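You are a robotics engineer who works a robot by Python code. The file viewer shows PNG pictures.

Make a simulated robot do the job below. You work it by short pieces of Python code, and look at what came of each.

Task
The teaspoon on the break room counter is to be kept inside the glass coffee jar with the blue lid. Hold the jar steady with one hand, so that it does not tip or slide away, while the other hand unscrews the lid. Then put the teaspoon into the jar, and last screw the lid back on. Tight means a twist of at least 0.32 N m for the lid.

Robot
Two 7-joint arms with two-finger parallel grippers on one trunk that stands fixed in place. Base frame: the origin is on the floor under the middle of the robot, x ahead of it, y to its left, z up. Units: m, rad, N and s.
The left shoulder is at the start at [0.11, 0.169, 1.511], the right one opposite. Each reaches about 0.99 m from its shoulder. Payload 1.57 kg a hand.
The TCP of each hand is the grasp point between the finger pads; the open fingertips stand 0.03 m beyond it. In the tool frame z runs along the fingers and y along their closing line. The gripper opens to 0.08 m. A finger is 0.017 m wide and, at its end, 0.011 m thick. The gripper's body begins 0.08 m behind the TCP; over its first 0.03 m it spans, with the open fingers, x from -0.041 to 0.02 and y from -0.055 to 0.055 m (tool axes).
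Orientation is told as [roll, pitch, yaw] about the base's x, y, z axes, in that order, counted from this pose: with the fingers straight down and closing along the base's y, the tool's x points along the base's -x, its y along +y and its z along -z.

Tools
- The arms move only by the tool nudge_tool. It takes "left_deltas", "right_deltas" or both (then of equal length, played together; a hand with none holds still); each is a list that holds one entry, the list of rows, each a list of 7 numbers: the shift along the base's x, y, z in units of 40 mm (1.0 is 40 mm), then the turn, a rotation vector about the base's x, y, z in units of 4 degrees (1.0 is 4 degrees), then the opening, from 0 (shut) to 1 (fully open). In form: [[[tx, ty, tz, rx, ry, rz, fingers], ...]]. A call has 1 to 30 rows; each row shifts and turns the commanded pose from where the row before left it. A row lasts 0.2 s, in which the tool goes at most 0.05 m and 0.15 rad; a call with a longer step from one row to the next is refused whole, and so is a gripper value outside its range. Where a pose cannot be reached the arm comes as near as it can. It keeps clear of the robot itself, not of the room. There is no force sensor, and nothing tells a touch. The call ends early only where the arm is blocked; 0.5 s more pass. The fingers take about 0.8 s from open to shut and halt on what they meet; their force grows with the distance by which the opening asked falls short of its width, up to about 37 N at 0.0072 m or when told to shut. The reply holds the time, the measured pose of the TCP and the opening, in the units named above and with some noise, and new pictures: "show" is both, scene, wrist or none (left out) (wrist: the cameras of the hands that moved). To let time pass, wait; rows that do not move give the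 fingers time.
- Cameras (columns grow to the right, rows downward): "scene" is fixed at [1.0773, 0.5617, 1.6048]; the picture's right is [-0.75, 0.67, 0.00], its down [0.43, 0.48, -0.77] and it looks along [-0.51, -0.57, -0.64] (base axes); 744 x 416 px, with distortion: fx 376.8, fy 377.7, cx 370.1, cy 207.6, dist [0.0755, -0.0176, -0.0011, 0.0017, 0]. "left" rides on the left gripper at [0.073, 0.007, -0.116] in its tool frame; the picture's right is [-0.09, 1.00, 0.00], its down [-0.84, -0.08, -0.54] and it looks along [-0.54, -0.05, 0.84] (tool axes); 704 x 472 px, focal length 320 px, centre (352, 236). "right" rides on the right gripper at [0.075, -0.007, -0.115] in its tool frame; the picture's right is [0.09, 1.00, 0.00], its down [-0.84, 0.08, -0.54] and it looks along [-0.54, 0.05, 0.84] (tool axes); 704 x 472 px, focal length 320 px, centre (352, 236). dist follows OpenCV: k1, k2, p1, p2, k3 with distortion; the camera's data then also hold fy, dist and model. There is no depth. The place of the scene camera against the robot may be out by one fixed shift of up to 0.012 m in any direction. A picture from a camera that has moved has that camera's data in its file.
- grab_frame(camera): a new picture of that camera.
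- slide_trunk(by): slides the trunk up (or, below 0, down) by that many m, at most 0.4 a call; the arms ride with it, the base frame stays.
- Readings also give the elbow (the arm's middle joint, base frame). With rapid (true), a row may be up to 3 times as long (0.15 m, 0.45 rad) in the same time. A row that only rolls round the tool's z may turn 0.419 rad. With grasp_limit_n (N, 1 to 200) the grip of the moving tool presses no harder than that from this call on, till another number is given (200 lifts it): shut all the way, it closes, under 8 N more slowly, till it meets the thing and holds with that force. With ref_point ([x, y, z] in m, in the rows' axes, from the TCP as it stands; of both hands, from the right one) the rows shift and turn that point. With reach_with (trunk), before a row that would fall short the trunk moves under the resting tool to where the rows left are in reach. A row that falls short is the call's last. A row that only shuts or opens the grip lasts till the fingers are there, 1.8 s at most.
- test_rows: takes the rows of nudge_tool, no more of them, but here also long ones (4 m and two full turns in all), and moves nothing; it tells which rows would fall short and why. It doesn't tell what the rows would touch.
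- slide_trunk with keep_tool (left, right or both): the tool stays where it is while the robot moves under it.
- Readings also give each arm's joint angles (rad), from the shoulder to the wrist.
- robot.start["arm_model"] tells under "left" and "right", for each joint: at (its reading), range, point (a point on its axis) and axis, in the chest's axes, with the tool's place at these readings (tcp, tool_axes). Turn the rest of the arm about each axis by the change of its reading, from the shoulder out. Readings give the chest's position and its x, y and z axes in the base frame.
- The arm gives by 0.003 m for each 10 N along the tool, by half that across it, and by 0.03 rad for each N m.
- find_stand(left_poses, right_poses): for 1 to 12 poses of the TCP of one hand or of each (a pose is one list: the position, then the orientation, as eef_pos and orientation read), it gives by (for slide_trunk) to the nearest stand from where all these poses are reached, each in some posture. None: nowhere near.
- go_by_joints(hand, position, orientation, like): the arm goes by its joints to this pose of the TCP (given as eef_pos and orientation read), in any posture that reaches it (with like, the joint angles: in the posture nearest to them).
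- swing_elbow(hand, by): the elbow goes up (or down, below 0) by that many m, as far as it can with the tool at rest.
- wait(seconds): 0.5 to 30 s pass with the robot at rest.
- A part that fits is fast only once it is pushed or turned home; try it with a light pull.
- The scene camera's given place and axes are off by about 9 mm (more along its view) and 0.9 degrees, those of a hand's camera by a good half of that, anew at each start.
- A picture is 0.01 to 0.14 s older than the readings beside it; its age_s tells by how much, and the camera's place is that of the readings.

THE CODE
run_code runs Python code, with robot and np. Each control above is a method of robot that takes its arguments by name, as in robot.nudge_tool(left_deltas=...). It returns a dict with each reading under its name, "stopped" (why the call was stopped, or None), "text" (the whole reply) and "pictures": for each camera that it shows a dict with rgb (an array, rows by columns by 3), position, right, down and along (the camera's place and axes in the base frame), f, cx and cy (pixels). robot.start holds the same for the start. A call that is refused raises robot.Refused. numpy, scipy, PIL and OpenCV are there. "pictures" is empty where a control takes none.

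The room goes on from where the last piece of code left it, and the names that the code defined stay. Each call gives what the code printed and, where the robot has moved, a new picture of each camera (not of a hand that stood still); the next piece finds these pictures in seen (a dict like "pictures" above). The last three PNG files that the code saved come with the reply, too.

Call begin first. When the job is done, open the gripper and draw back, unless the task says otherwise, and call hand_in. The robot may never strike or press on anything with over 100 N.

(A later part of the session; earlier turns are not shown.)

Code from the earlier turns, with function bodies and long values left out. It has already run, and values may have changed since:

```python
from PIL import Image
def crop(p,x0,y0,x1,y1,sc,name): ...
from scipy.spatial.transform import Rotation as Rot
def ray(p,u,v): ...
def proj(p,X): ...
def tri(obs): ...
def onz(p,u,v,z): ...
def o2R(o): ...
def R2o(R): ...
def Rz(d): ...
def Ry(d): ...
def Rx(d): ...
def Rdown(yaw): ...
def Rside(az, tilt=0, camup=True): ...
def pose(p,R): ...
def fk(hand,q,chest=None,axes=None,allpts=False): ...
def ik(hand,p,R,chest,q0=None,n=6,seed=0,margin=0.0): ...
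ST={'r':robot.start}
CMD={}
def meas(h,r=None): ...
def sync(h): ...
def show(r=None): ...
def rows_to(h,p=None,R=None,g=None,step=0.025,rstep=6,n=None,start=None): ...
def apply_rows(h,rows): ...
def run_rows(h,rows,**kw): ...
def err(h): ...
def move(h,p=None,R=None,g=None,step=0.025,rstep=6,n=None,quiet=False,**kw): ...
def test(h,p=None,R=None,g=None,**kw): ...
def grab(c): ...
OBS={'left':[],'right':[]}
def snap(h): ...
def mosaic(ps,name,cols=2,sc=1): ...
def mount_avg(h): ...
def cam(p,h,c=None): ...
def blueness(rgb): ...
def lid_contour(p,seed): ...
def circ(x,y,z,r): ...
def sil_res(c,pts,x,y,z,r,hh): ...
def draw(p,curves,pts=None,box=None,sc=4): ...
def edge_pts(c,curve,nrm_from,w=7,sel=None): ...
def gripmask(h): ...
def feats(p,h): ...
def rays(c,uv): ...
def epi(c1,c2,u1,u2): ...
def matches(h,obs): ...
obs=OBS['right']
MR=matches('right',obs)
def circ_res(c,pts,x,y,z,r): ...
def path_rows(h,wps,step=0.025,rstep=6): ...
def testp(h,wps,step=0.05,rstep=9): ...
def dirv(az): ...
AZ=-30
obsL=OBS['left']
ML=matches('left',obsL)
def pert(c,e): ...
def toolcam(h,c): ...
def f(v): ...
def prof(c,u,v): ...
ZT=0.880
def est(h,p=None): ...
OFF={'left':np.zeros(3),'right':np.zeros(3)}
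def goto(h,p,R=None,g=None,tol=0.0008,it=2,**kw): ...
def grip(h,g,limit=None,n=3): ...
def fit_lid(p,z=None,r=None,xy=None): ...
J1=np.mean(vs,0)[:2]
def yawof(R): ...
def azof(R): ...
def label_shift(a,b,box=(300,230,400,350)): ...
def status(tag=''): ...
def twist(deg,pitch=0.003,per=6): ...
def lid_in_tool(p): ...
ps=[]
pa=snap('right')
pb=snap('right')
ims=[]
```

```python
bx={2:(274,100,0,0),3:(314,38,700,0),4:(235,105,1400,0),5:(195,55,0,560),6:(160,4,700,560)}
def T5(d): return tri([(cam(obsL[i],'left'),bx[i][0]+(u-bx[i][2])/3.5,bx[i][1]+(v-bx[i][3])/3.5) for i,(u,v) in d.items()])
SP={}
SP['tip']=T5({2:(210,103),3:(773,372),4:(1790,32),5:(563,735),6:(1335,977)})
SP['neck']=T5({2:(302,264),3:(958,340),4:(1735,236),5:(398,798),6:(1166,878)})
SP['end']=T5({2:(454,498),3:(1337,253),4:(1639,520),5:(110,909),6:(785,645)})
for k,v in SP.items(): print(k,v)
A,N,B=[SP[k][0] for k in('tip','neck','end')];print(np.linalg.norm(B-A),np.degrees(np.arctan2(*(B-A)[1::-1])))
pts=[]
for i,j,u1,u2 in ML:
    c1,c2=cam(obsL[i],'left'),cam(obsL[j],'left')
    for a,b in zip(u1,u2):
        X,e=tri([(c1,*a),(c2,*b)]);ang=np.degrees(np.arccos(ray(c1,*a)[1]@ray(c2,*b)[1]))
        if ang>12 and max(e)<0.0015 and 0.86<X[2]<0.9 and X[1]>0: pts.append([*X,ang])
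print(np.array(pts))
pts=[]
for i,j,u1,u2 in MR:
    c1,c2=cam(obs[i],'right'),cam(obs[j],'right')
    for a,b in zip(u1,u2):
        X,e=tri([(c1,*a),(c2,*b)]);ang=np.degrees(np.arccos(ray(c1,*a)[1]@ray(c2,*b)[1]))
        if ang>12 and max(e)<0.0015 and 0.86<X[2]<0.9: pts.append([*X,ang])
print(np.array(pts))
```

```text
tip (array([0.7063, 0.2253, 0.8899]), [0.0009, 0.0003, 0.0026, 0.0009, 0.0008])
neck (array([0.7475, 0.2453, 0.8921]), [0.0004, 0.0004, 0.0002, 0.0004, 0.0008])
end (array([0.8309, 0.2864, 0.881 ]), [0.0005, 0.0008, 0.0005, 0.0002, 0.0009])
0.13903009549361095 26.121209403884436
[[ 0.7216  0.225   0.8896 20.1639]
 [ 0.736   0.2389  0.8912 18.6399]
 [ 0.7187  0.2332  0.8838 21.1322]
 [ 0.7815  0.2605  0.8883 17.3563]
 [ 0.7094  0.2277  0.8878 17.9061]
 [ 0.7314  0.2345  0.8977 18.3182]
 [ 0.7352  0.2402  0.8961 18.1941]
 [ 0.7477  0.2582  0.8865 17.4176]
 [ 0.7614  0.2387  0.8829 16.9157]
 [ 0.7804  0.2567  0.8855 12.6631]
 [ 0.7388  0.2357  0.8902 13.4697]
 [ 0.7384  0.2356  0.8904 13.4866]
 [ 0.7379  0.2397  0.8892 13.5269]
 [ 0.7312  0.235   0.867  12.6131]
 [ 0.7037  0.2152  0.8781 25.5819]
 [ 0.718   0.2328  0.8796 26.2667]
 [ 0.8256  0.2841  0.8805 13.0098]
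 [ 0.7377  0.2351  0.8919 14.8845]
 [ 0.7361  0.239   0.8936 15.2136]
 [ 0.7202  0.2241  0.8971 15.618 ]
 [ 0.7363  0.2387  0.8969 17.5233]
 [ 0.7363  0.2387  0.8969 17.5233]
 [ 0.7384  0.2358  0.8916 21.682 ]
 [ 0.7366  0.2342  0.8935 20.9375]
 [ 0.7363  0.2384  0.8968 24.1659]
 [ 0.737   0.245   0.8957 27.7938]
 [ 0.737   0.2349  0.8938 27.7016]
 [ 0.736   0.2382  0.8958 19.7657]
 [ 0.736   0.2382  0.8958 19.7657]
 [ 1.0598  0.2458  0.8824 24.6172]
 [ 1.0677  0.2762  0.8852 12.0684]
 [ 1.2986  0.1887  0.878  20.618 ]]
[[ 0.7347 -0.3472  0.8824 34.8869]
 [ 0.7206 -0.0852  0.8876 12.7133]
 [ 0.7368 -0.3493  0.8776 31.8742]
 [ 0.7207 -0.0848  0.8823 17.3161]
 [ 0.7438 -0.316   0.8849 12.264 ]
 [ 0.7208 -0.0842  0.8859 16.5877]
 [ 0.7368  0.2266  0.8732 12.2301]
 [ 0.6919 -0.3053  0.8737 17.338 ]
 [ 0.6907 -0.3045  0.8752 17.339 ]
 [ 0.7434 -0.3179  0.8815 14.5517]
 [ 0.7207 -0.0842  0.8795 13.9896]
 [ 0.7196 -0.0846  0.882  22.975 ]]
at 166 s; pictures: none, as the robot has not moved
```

```python
u=(B-A);u[2]=0;u/=np.linalg.norm(u);azs=np.degrees(np.arctan2(u[1],u[0]))
def tcp_for(R,gxy,clear=0.001):
    # TCP so that the lowest fingertip corner is at gxy, 'clear' above the counter
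    cs=[R@np.array([x,0,0.03]) for x in(-0.0085,0.0085)];c=min(cs,key=lambda c:c[2])
    if abs(cs[0][2]-cs[1][2])<0.005: c=np.r_[((cs[0]+cs[1])/2)[:2],c[2]]
    return np.array([gxy[0],gxy[1],ZT+clear])-c
G1=N+u*0.018
for cz in(1.125,1.165,1.2):
    ch=np.array([0.0075,0,cz]);o=[]
    for t in(90,85,80,75):
        R=Rside(azs,t,False);e,q=ik('left',tcp_for(R,G1),R,ch,np.array([.3,.4,-.15,0,0,-.45,.4]),n=1);o.append(round(float(e)*1000,1))
    o2=[]
    for t in(85,80,75):
        R=Rside(azs+75,t,False);e,q=ik('left',tcp_for(R,[0.74,0.2]),R,ch,np.array([.3,.4,-.15,0,0,-.45,1.7]),n=1);o2.append(round(float(e)*1000,1))
    o3=[]
    for t in(50,40):
        R=Rside(azs+75-180,t,True);e,q=ik('left',tcp_for(R,[0.728,0.26]),R,ch,np.array([.6,.4,-.15,0,-.8,-.45,2.]),n=2);o3.append(round(float(e)*1000,1))
    print(cz,o,o2,o3,q)
for t in(85,80,75):
    R1=Rside(azs,t,False);R2=Rside(azs+75,t,False);R3=Rside(azs+75-180,40,True)
    print(t,robot.find_stand(left_poses=[pose(tcp_for(R1,G1),R1),pose(tcp_for(R2,[0.74,0.2]),R2),pose(tcp_for(R3,[0.728,0.26]),R3)])['text'])
```

```text
1.125 [25.6, 11.6, 0.0, 0.0] [10.1, 13.0, 16.2] [11.2, 17.3] [ 0.5475  0.4931  0.033   0.0926  0.9122 -0.6686  1.5214]
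1.165 [23.2, 9.5, 0.0, 0.0] [6.8, 9.7, 13.2] [11.4, 19.0] [ 0.5513  0.4681  0.0283  0.0957  0.8892 -0.6521  1.4704]
1.2 [23.0, 9.3, 0.0, 0.0] [6.1, 9.2, 12.9] [13.3, 22.1] [ 0.555   0.4466  0.0242  0.0984  0.8694 -0.6357  1.4273]
85 by: None
80 by: None
75 by: None
at 166 s; pictures: scene
```

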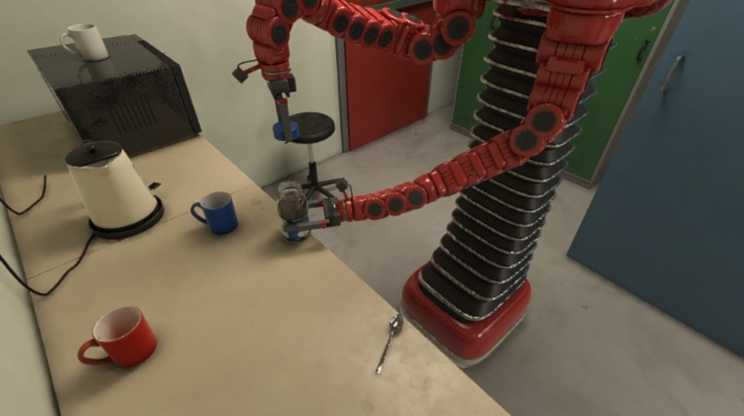

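```python
move('right',[0.705,-0.29,1.135],step=0.015)
Lhold=dict(cmd=[CMD['left'][0].copy(),CMD['left'][1].copy()],est=est('left'),off=OFF['left'].copy(),q=ST['r']['left_joint angles'])
b0=OBS['left'][-1]
grip('left',1.0,n=3)
b1=snap('left');print(label_shift(b0,b1))
move('left',CMD['left'][0]-0.05*dirv(AZ),step=0.006)
move('left',np.r_[J1,0.99]-0.12*dirv(AZ),step=0.012)
Lview=snap('left')
Image.fromarray(draw(cam(Lview,'left'),[circ(*J1,1.042,0.0285),circ(*J1,0.975,0.0395),circ(*J1,0.91,0.0395)],None,(260,30,450,310),3)).save('a.png')
```

```text
right at [ 0.7107 -0.2936  1.1323] err mm [ 5.7 -3.6 -2.7] deg [ 0.22 -0.08  0.03] open 0.0644 q [0.236, 0.623, -0.019, 0.028, 0.016, -0.66, -2.986]
left opening 0.0803 [ 0.7309 -0.1561  0.9412] [ 19.25  90.01 169.42]
(-0.14, -1.94, 0.99)
left at [ 0.6883 -0.1298  0.9415] err mm [-2.2  1.  -2.3] deg [0.11 0.12 0.  ] open 0.0803 q [0.51, 0.009, -0.527, 0.223, 1.005, -0.171, 0.935]
left at [ 0.6225 -0.0953  0.9891] err mm [-3.8  0.2 -0.9] deg [0.01 0.04 0.06] open 0.0803 q [0.106, -0.051, -0.546, 0.429, 0.586, -0.253, 1.443]
at 175 s; pictures: scene, right, left, a.png
```

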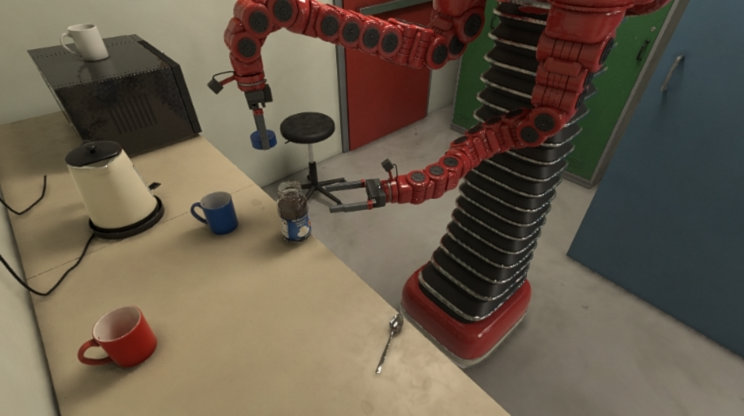

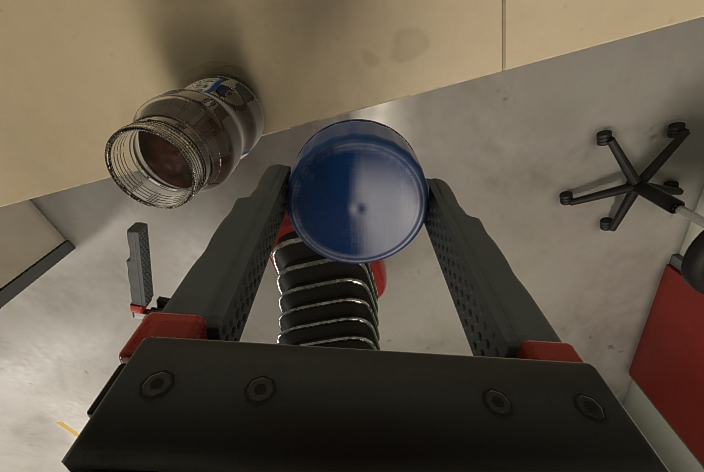

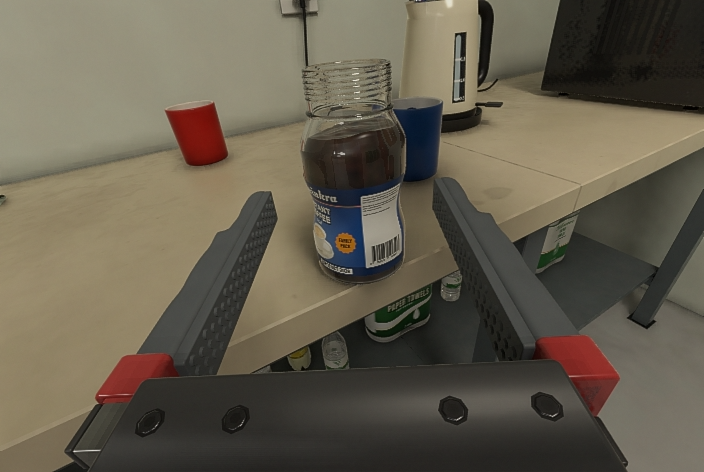

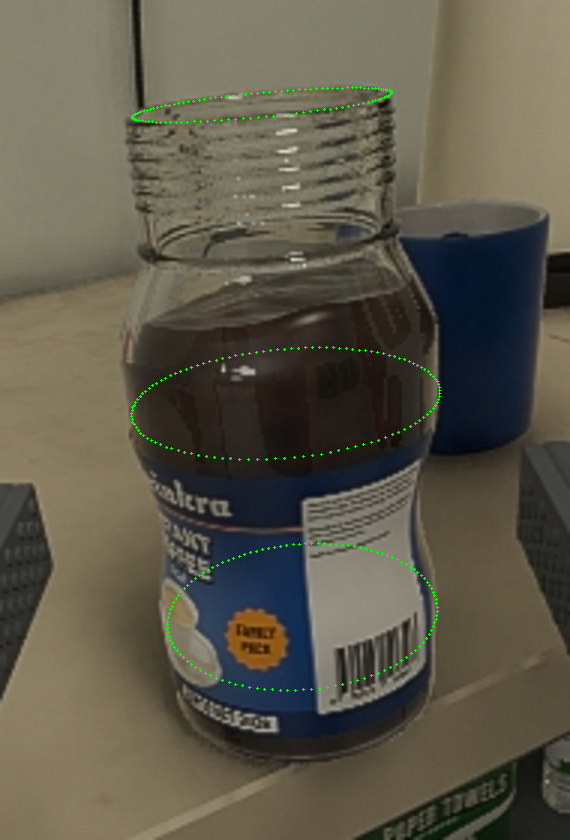

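```python
R1=Rside(azs,78,False)
wps=[([0.72,0.03,1.01],Rside(AZ,20)),([0.74,0.12,1.05],Rside(AZ,55)),([0.70,0.22,1.10],Rdown(150)),([0.71,0.23,1.11],Rdown(80)),([0.745,0.245,1.11],R1)]
r=testp('left',wps)
if 'every row' in r['text']:
    for p,R in wps: 
        r=move('left',p,R,step=0.02,rstep=6)
        if r['stopped']: break
```

```text
27 every row is in reach
left at [0.717  0.0298 1.0103] err mm [-3.  -0.2  0.3] deg [0.17 0.22 0.28] open 0.0803 q [0.356, 0.077, -0.524, 0.445, -0.047, -0.415, 2.079]
left at [0.7379 0.1202 1.0505] err mm [-2.1  0.2  0.5] deg [0.37 0.17 0.16] open 0.0803 q [0.497, 0.293, -0.459, 0.361, -0.332, -0.635, 2.532]
left at [0.6968 0.2214 1.0992] err mm [-3.2  1.4 -0.8] deg [ 0.4 -0.1 -0. ] open 0.0803 q [0.646, 0.604, -0.365, 0.052, 0.162, -0.651, 2.751]
left at [0.7072 0.2302 1.1072] err mm [-2.8  0.2 -2.8] deg [ 0.16 -0.09 -0.19] open 0.0803 q [0.532, 0.613, -0.279, 0.038, 0.148, -0.648, 1.461]
left at [0.741  0.2463 1.1077] err mm [-4.   1.3 -2.3] deg [ 0.14 -0.16  0.02] open 0.0803 q [0.67, 0.592, -0.384, 0.068, 0.028, -0.602, 0.567]
at 187 s; pictures: scene, left
```

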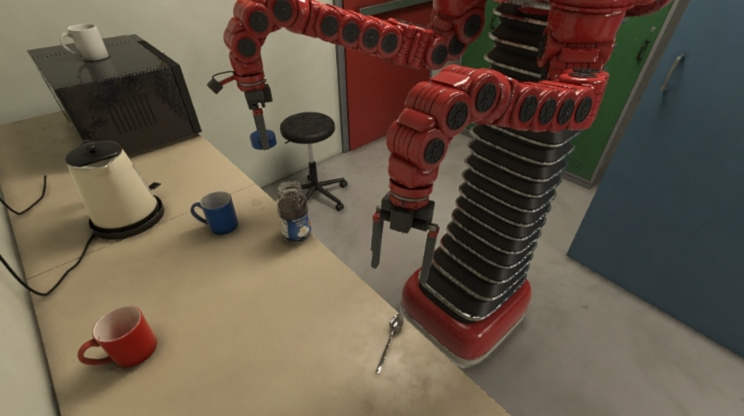

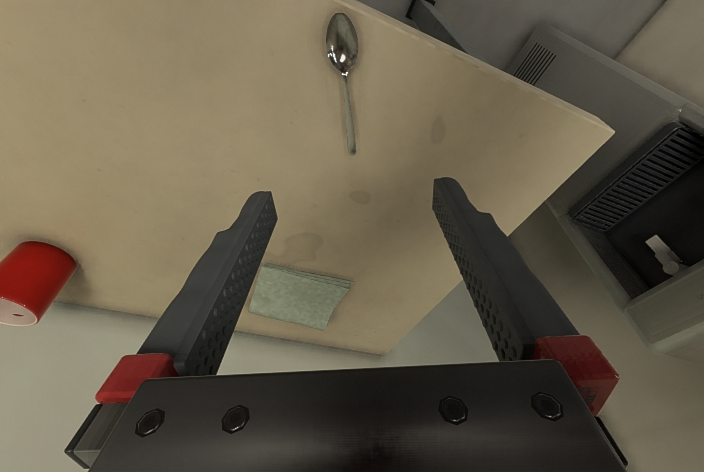

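```python
def trunk(by):
    c0=ST['r']['chest position'][2]
    r=robot.slide_trunk(by=by);ST['r']=r
    for h in CMD: CMD[h][0]=CMD[h][0]+[0,0,by]
    show();print('chest moved',r['chest position'][2]-c0,[ (err(h)[0]).round(1) for h in CMD])
trunk(-0.14)
G1=N+u*0.016
for t in(80,78):
  R1=Rside(azs,t,False)
  for b,P in((-80,[0.720,0.15]),(-80,[0.725,0.15]),(-85,[0.725,0.15])):
    R2=Rside(b+180,t,False);R3=Rside(b,48,True);Eg=np.array(P)-0.07*dirv(b)[:2]
    p1=tcp_for(R1,G1,0.002);p2=tcp_for(R2,P,0.002);p3=tcp_for(R3,Eg);up=np.array([0,0,0.03])
    print(t,b,P,end=' ');testp('left',[(p1,R1),(p1+up,R1),(p2+up,R2),(p2,R2),(p2+up,R2),(p3+up,R3),(p3,R3)],rstep=12)
```

```text
left [0.7411 0.2458 0.9695] ori [  0.06 -12.26  26.36] open 0.0803 q [0.667, 0.588, -0.384, 0.07, 0.023, -0.602, 0.569]
right [ 0.7108 -0.2934  0.9932] ori [ -0.23  -0.11 159.91] open 0.0644 q [0.239, 0.62, -0.021, 0.033, 0.017, -0.663, -2.985]
t 190.2 chest [0.0045, 0.0, 1.1801] stopped None
chest moved -0.13760000000000017 [array([-3.9,  0.8, -0.5]), array([ 5.8, -3.4, -1.8])]
80 -80 [0.72, 0.15] 18 every row is in reach
80 -80 [0.725, 0.15] 18 left hand would fall short: row 10, 12 (row 10: the arm can't take that pose from this posture; short by 0.007 m and 0.087 rad; another posture of the arm reaches the last pose; with reach_with the robot looks for a place from which the rows are in reach)
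80 -85 [0.725, 0.15] 17 left hand would fall short: row 16, 17 (row 16: the arm can't take that pose from this posture; short by 0.013 m and 0.14 rad; no clear posture reaches the last pose from here; it does with the tool turned by [0.017, -0.192, 0.175] rad about the base axes; with reach_with the robot looks for a place from which the rows are in reach)
78 -80 [0.72, 0.15] 18 left hand would fall short: row 10 (row 10: the arm can't take that pose from this posture; short by 0.003 m and 0.035 rad; another posture of the arm reaches the last pose; with reach_with the robot looks for a place from which the rows are in reach)
78 -80 [0.725, 0.15] 18 left hand would fall short: row 10, 11, 12 (row 10: the arm can't take that pose from this posture; short by 0.011 m and 0.14 rad; another posture of the arm reaches the last pose; with reach_with the robot looks for a place from which the rows are in reach)
78 -85 [0.725, 0.15] 17 left hand would fall short: row 11, 16, 17 (row 11: the arm can't take that pose from this posture; short by 0.01 m and 0.0 rad; no clear posture reaches the last pose from here; it does with the tool turned by [0.017, -0.192, 0.175] rad about the base axes; with reach_with the robot looks for a place from which the rows are in reach)
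at 190 s; pictures: scene, right, left
```

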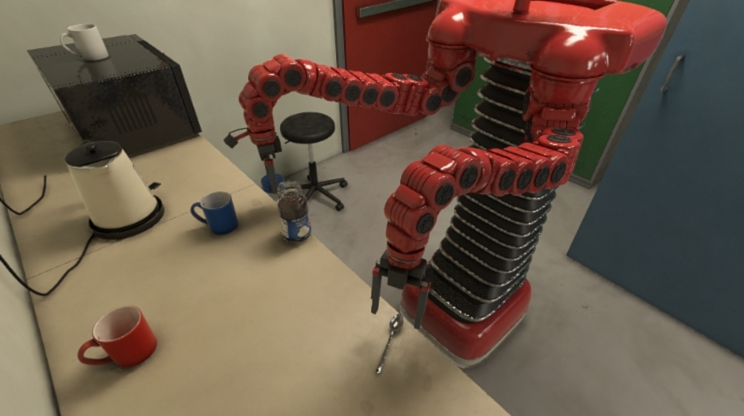

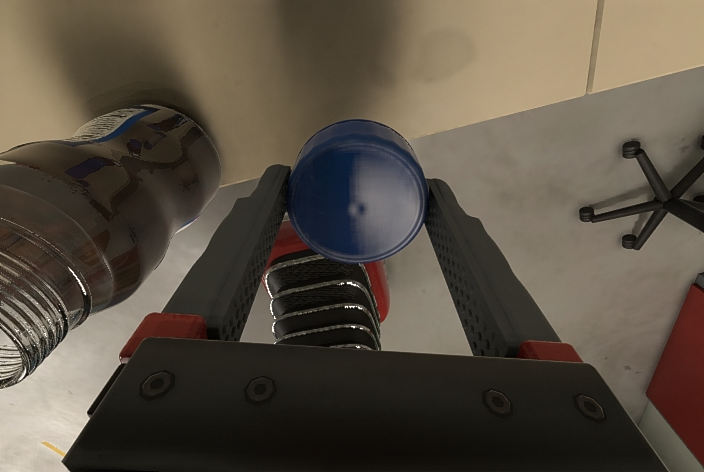

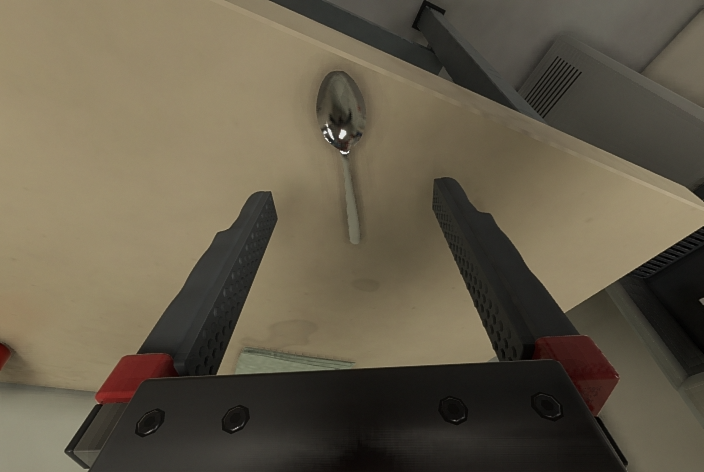

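```python
p=snap('left');c=cam(p,'left')
print([onz(c,*uv,ZT) for uv in((400,78),(690,203))])
R1=Rside(azs,80,False);p1=tcp_for(R1,G1,0.003);print(p1)
goto('left',p1+[0,0,0.025],R1,g=0.35,step=0.01)
p=OBS['left'][-1];c=cam(p,'left')
line=lambda a,b,n=20:np.linspace(a,b,n)
Image.fromarray(draw(c,[line(A,N),line(N,B)],None,(250,60,450,320),4)).save('a.png')
```

```text
[array([0.7018, 0.2603, 0.88  ]), array([0.7012, 0.5091, 0.88  ])]
[0.7572 0.25   0.914 ]
left est [0.7579 0.2496 0.9385] err [ 0.7 -0.4 -0.5] rot [-0.09 -0.16  0.1 ] off [ 3.7 -1.7  1.9] open 0.0277 q [0.447, 0.583, -0.234, 0.037, 0.0, -0.571, 0.48]
at 195 s; pictures: scene, left, a.png
```

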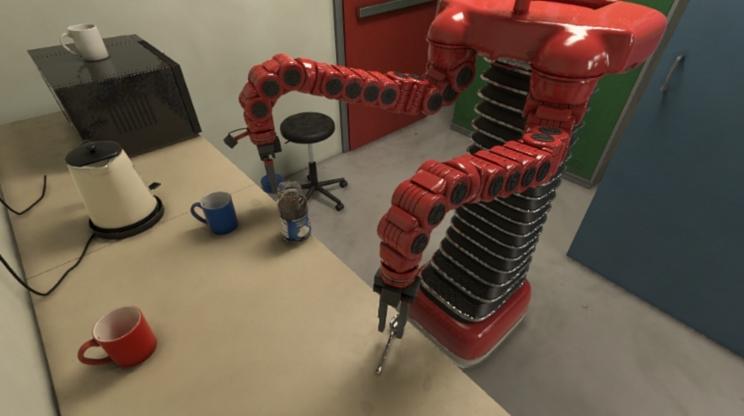

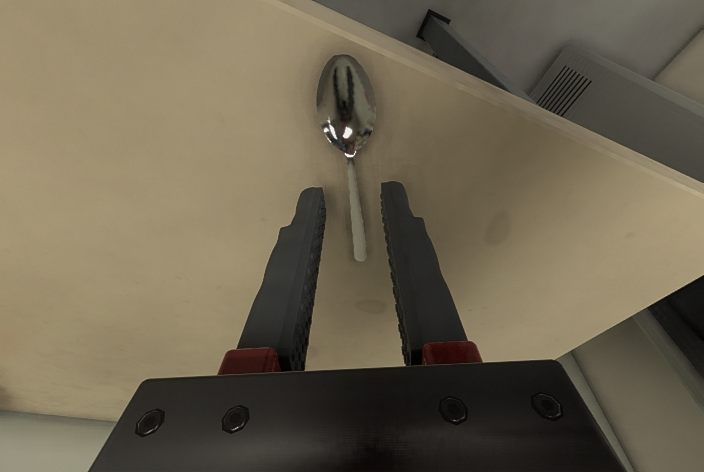

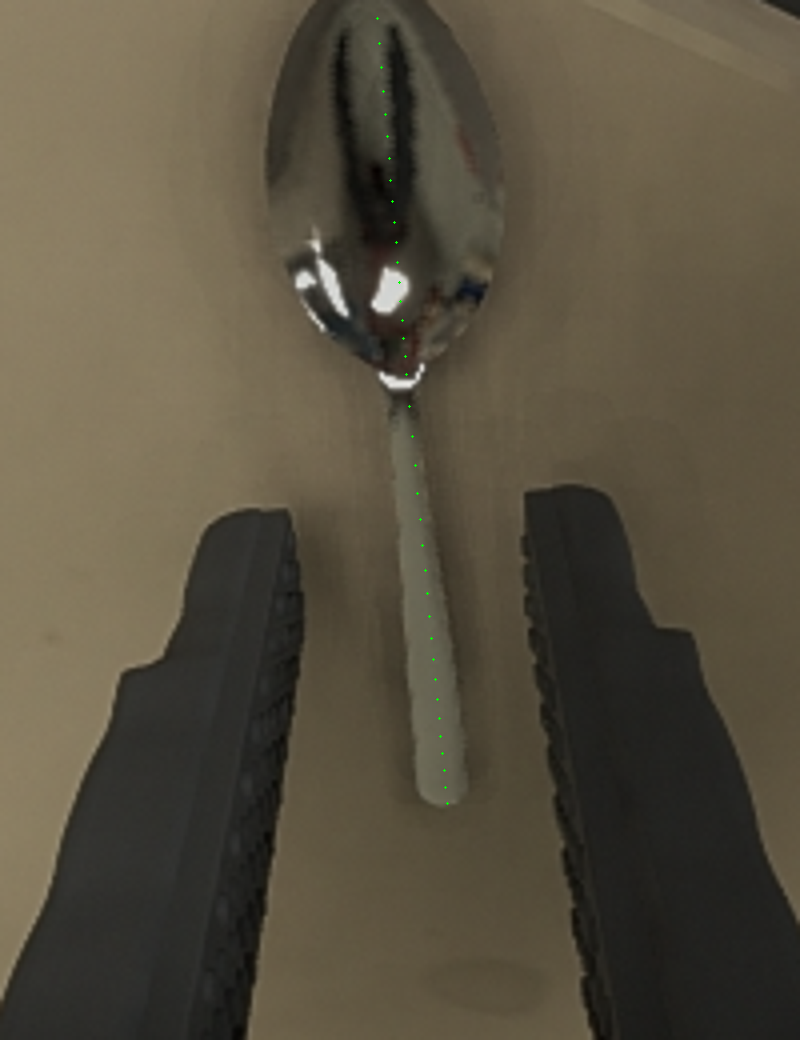

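```python
for i,uvs in((3,[(360,0),(277,370)]),(5,[(372,0),(343,320)]),(6,[(516,0),(275,178)])):
    c=cam(obsL[i],'left');print(i,[onz(c,*uv,ZT) for uv in uvs])
ed=[np.linspace([x,0.0,ZT],[x,0.5,ZT],100) for x in(0.69,0.70)]
mosaic([draw(cam(obsL[6],'left'),ed,None,(260,40,460,200),4),draw(cam(obsL[2],'left'),ed,None,(200,70,400,230),4)],'a.png')
```

```text
3 [array([0.6992, 0.3284, 0.88  ]), array([ 0.7035, -0.1248,  0.88  ])]
5 [array([0.701 , 0.1489, 0.88  ]), array([0.6963, 0.5155, 0.88  ])]
6 [array([0.7021, 0.0684, 0.88  ]), array([0.6985, 0.3116, 0.88  ])]
at 195 s; pictures: a.png
```

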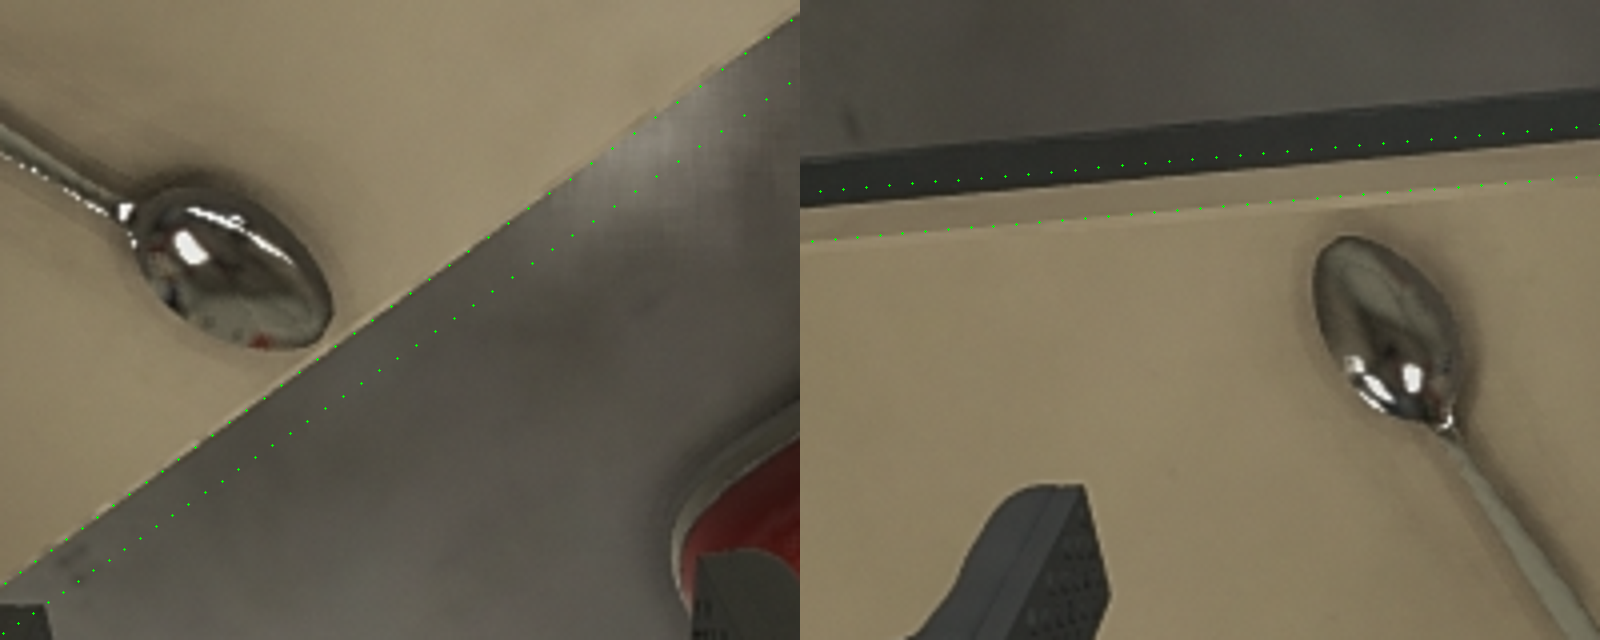

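```python
b=-76;P=np.array([0.742,0.16])
R2=Rot.from_rotvec(dirv(b)*7,degrees=True).as_matrix()@Rside(b+180,80,False);print(R2[:,2])
R3=Rside(b,48,True);Eg=P-0.07*dirv(b)[:2]
p2=tcp_for(R2,P,0.004);p3=tcp_for(R3,Eg);up=np.array([0,0,0.03]);o=OFF['left']
r=testp('left',[(p1+o,R1),(p1+up+o,R1),(p2+up+o,R2),(p2+o,R2),(p2+up+o,R2),(p3+up+o,R3),(p3+o,R3)],rstep=12)
```

```text
[ 0.0744  0.1975 -0.9775]
17 every row is in reach
at 195 s; pictures: scene
```

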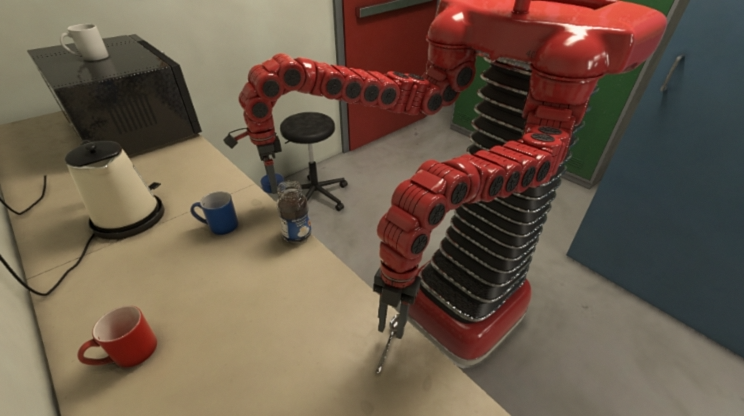

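```python
G1=N+u*0.019;p1=tcp_for(R1,G1,0.003)
goto('left',p1,R1,step=0.005)
a=OBS['left'][-1]
def ramp(h,g0,g1,n,**kw):
    r=run_rows(h,[[0,0,0,0,0,0,float(g)] for g in np.linspace(g0,g1,n+1)[1:]]+[[0,0,0,0,0,0,float(g1)]]*3,**kw);print(h,'opening',r[h+'_opening']);return r
ramp('left',0.35,0,7,grasp_limit_n=15)
b_=snap('left')
mosaic([draw(x,[],None,(270,60,440,320),4) for x in(a,b_)],'a.png')
```

```text
left est [0.76   0.2513 0.9138] err [ 0.1 -0.1 -0.2] rot [-0.09 -0.2   0.08] off [ 3.7 -1.7  1.9] open 0.0277 q [0.442, 0.572, -0.23, 0.026, -0.014, -0.546, 0.478]
left opening 0.0048
at 201 s; pictures: scene, left, a.png
```

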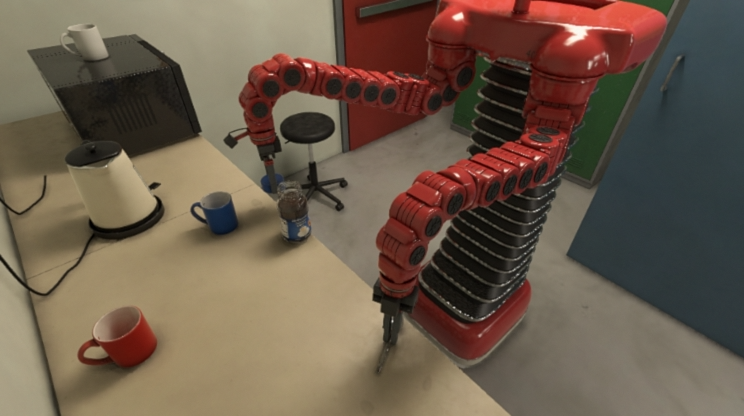

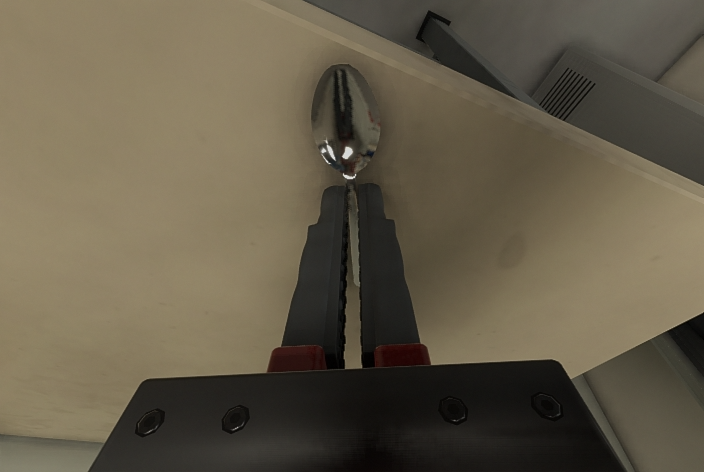

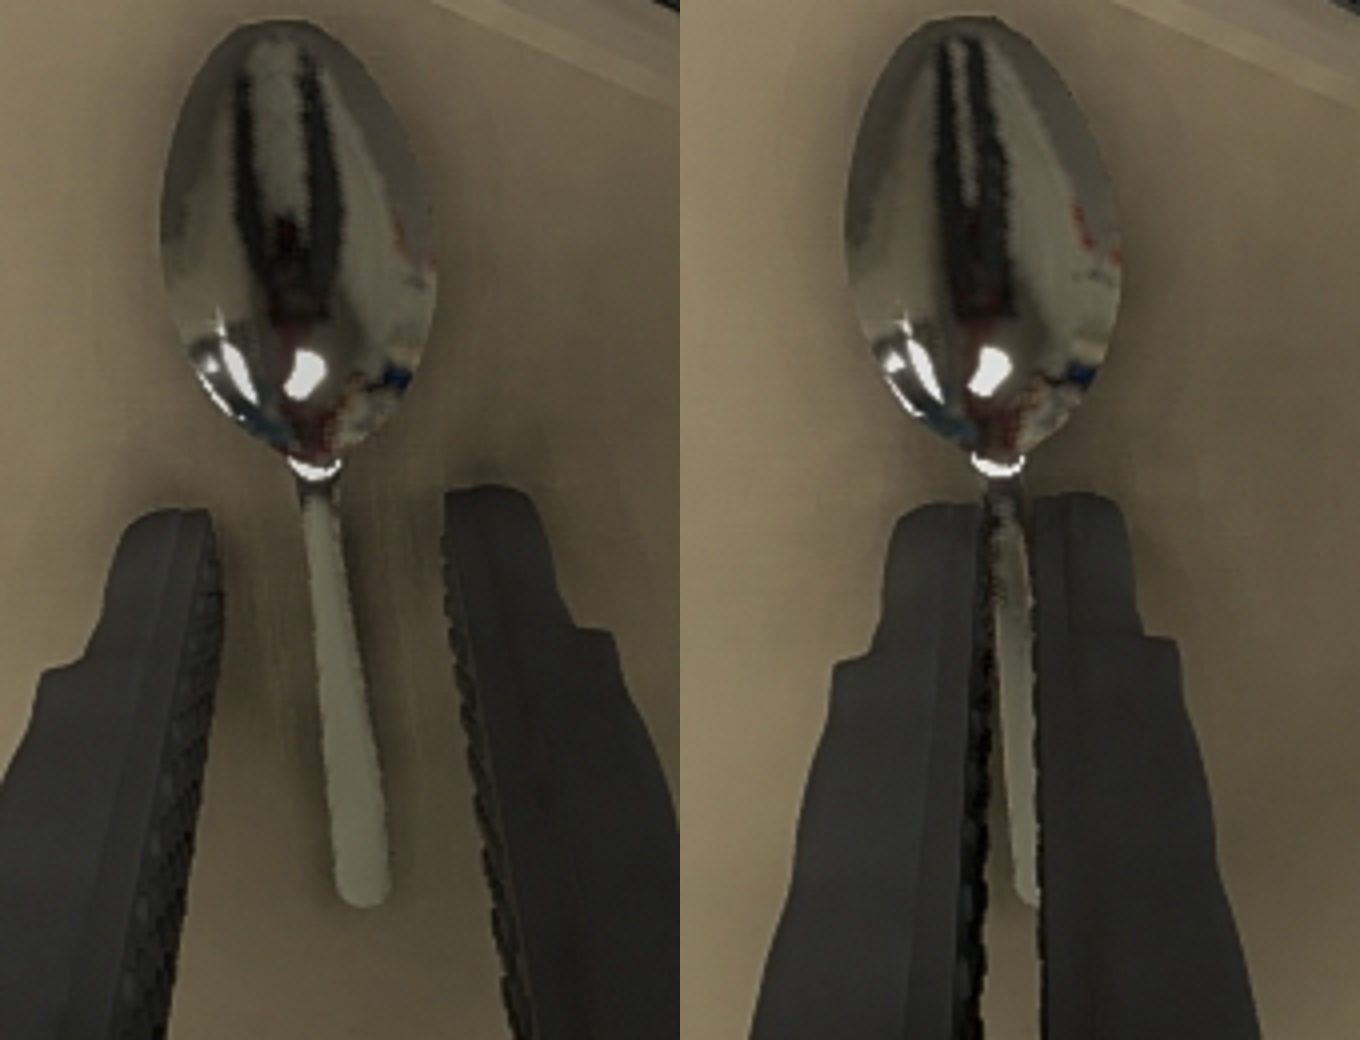

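```python
move('left',CMD['left'][0]+[0,0,0.02],step=0.005);a=snap('left')
print(label_shift(b_,a,(315,65,380,180)))
if ST['r']['left_opening']>0.003:
    goto('left',p2+[0,0,0.02],R2,step=0.01,rstep=5,it=1)
```

```text
left at [0.7609 0.2498 0.9337] err mm [-2.7  0.1 -2.2] deg [ 0.26 -0.03  0.1 ] open 0.0048 q [0.382, 0.569, -0.194, 0.049, -0.028, -0.578, 0.456]
(-0.06, 0.05, 0.98)
left est [0.7391 0.1548 0.9341] err [-0.7  0.7 -0.7] rot [0.47 0.   0.11] off [ 5.1 -0.   1.3] open 0.0048 q [0.145, 0.557, -0.183, 0.068, -0.194, -0.634, 1.984]
at 209 s; pictures: scene, left
```

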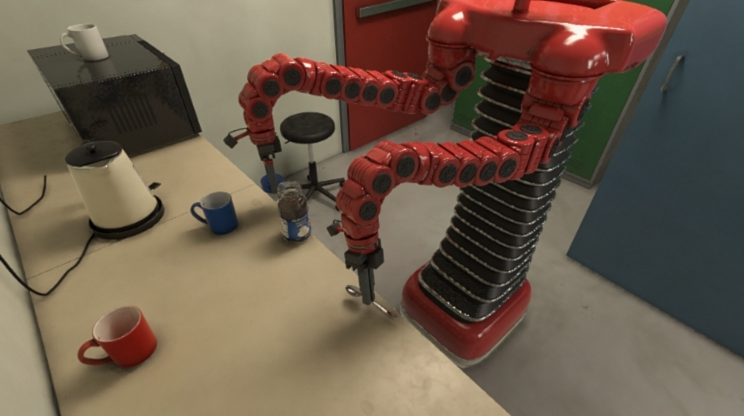

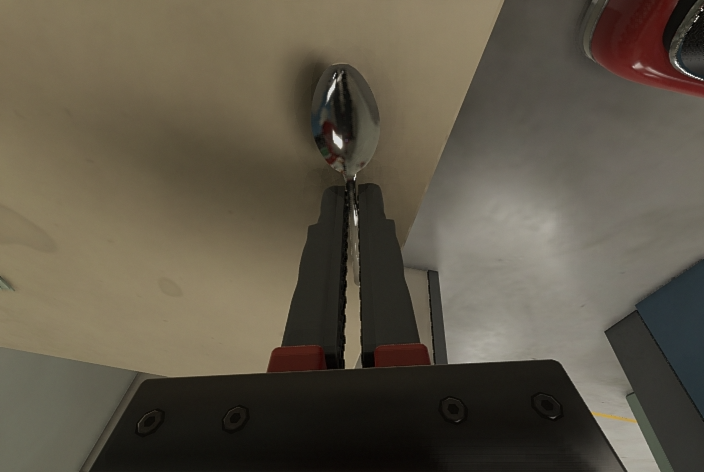

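```python
goto('left',p2-[0,0,0.0005],R2,step=0.004,it=1)
ramp('left',0.06,0.25,5)
a=snap('left')
move('left',CMD['left'][0]+[0,0,0.03],step=0.008);S2a=snap('left')
move('left',p3+OFF['left']+[0,0,0.035],R3,step=0.012,rstep=5);S2b=snap('left')
mosaic([draw(x,[],None,(250,0,460,300),3) for x in(a,S2a,S2b)],'a.png',3)
```

```text
left est [0.7412 0.1535 0.9143] err [ 1.4 -0.6  0. ] rot [ 0.49 -0.09  0.17] off [ 5.4 -0.8  0.6] open 0.0048 q [0.15, 0.552, -0.188, 0.058, -0.195, -0.614, 1.998]
left opening 0.0199
left at [0.7403 0.1526 0.9423] err mm [-4.9 -0.7 -2.6] deg [-0.02  0.23  0.23] open 0.02 q [0.122, 0.578, -0.166, 0.045, -0.164, -0.623, 1.983]
left at [0.7222 0.2415 0.9428] err mm [-4.9  1.  -1.8] deg [ 0.16 -0.18  0.07] open 0.02 q [0.602, 0.545, -0.105, 0.028, 0.757, -0.597, 1.578]
at 221 s; pictures: scene, left, a.png
```

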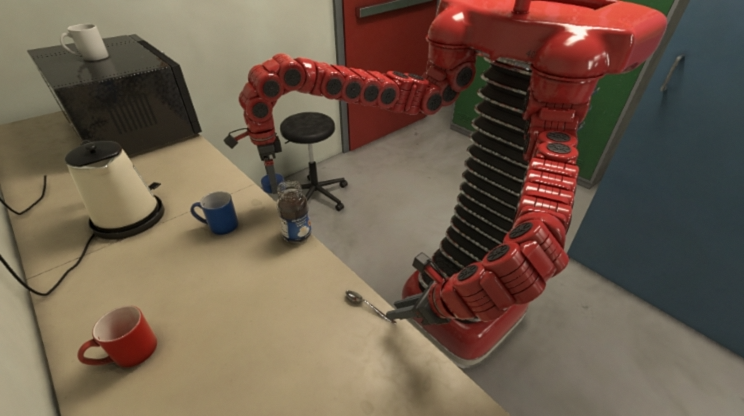

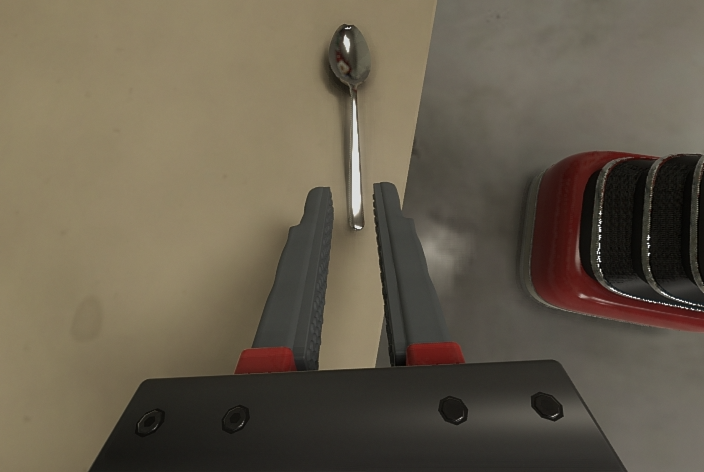

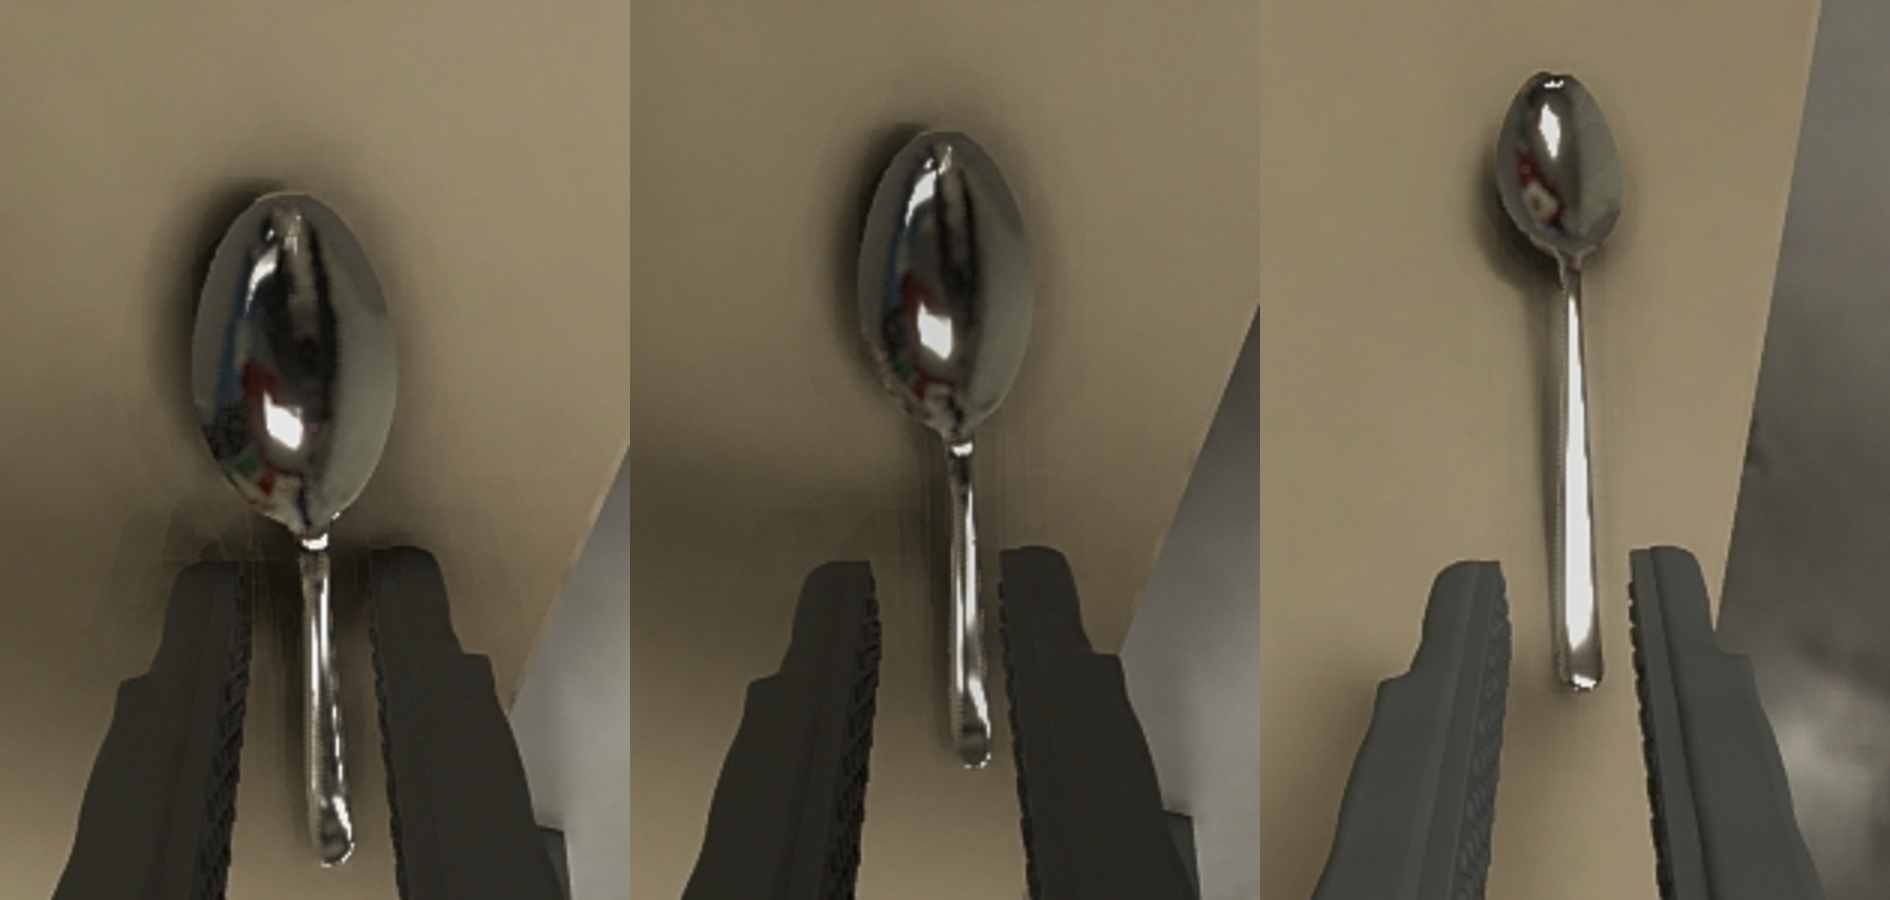

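```python
def T3(l): return tri([(cam(p,'left'),250+(u_-630*k)/3,v_/3) for k,(p,(u_,v_)) in enumerate(zip((a,S2a,S2b),l))])
A2=T3([(284,192),(942,130),(1551,73)]);N2=T3([(314,530),(958,438),(1572,252)]);B2=T3([(333,866),(975,768),(1582,691)]);print(A2,N2,B2,sep='\n')
A2,N2,B2=A2[0],N2[0],B2[0]
bd=(N2-B2);bd[2]=0;bd/=np.linalg.norm(bd);b=np.degrees(np.arctan2(bd[1],bd[0]));print(b)
R3=Rside(b,46,True);Eg=B2+bd*0.019;p3=tcp_for(R3,Eg,0.0)
print(p3);testp('left',[(p3+OFF['left']+[0,0,.01],R3),(p3+OFF['left'],R3),(p3+OFF['left']+[0,0,.05],R3)])
goto('left',p3+[0,0,0.008],R3,g=0.3,step=0.007)
c=cam(OBS['left'][-1],'left')
Image.fromarray(draw(c,[line(A2,N2),line(N2,B2),Eg[None]],None,(270,0,440,290),4)).save('a.png')
```

```text
(array([0.7562, 0.0962, 0.8894]), [0.0006, 0.0004, 0.001])
(array([0.7443, 0.1401, 0.8923]), [0.0005, 0.0008, 0.0003])
(array([0.7251, 0.2305, 0.8833]), [0.0004, 0.0002, 0.0003])
-77.96576648058029
[0.726  0.2263 0.9075]
3 left hand would fall short: row 1 (row 1: the arm can't take that pose from this posture; short by 0.009 m and 0.017 rad; no clear posture reaches the last pose from here; it does with the tool turned by [0.035, -0.192, 0.175] rad about the base axes; with reach_with the robot looks for a place from which the rows are in reach)
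left est [0.7257 0.2268 0.9146] err [-0.3  0.5 -0.9] rot [0.81 0.31 0.48] off [ 7.4 -1.7 -3.7] open 0.0241 q [0.365, 0.546, 0.044, -0.005, 0.74, -0.588, 1.433]
at 226 s; pictures: scene, left, a.png
```

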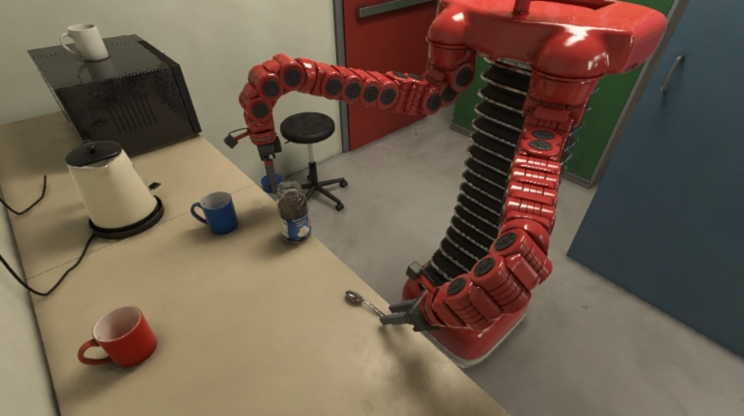

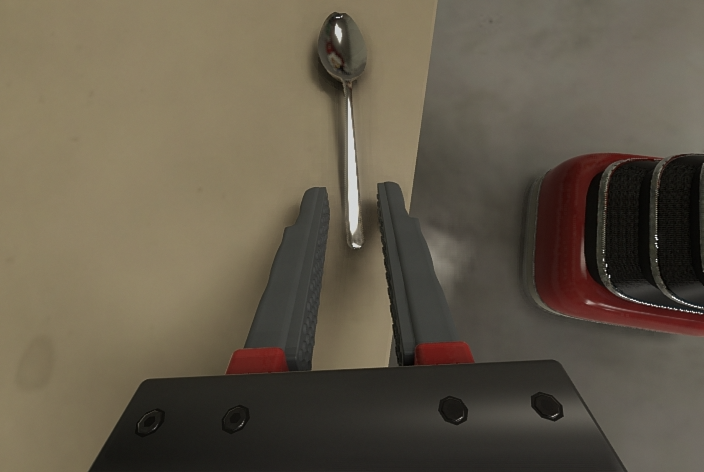

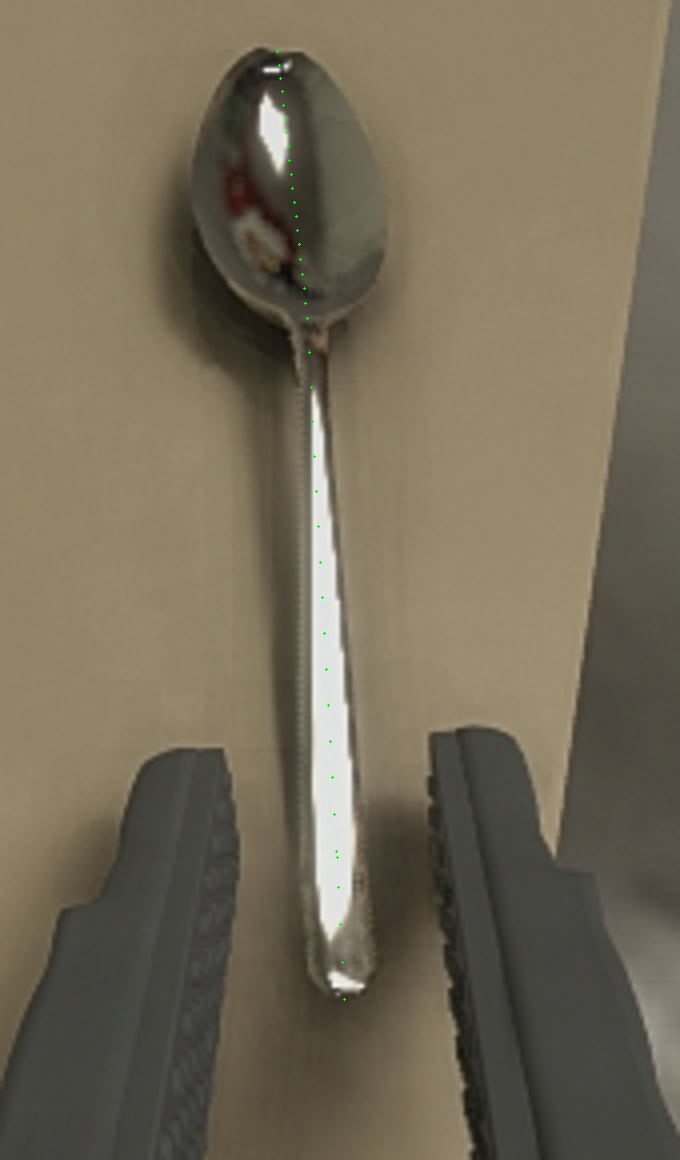

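```python
R3=Rside(-76,50,True);p3=tcp_for(R3,Eg,0.0)
OFF['left']=np.array([0.005,-0.001,0.0013])
testp('left',[(p3+OFF['left']+[0,0,.008],R3),(p3+OFF['left'],R3),(p3+OFF['left']+[0,0,.05],R3)])
goto('left',p3+[0,0,0.007],R3,step=0.004,rstep=2)
prev=OBS['left'][-1]
for k in range(5):
    run_rows('left',[[0,0,-0.0015/0.04,0,0,0,0.3]]);p=snap('left');Pq,Q=est('left',p)
    print('cmd clear %.1f'%((CMD['left'][0][2]-OFF['left'][2]-p3[2])*1000),'est clear %.1f'%((min((Pq+Q@[-0.0085,y,0.03])[2] for y in(-.012,.012))-ZT)*1000),(Pq-p3)[:2].round(4),label_shift(prev,p,(325,215,385,265)),label_shift(prev,p,(310,20,380,100)));prev=p
c=cam(OBS['left'][-1],'left')
Image.fromarray(draw(c,[line(A2,N2),line(N2,B2),Eg[None]],None,(270,0,440,290),4)).save('a.png')
```

```text
3 every row is in reach
left est [0.7263 0.2252 0.9147] err [ 0.4  0.9 -0.7] rot [0.71 0.18 0.44] off [ 7.8 -2.1 -3.8] open 0.0241 q [0.642, 0.534, -0.164, 0.028, 0.703, -0.571, 1.611]
cmd clear 5.5 est clear 4.9 [0.0004 0.0001] (-0.01, 0.25, 0.99) (-0.05, -1.08, 0.99)
cmd clear 4.0 est clear 2.9 [0.0008 0.0005] (0.01, 0.18, 0.99) (-0.1, -1.16, 0.99)
cmd clear 2.5 est clear 3.1 [0.0009 0.0007] (0.08, 0.04, 0.99) (0.07, -1.17, 0.99)
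cmd clear 1.0 est clear 0.1 [-0.0002  0.0004] (-0.84, -0.05, 0.96) (-1.28, -2.11, 0.98)
cmd clear -0.5 est clear -0.0 [-0.0002  0.0004] (0.04, 0.01, 1.0) (0.09, -0.0, 0.99)
at 236 s; pictures: scene, left, a.png
```

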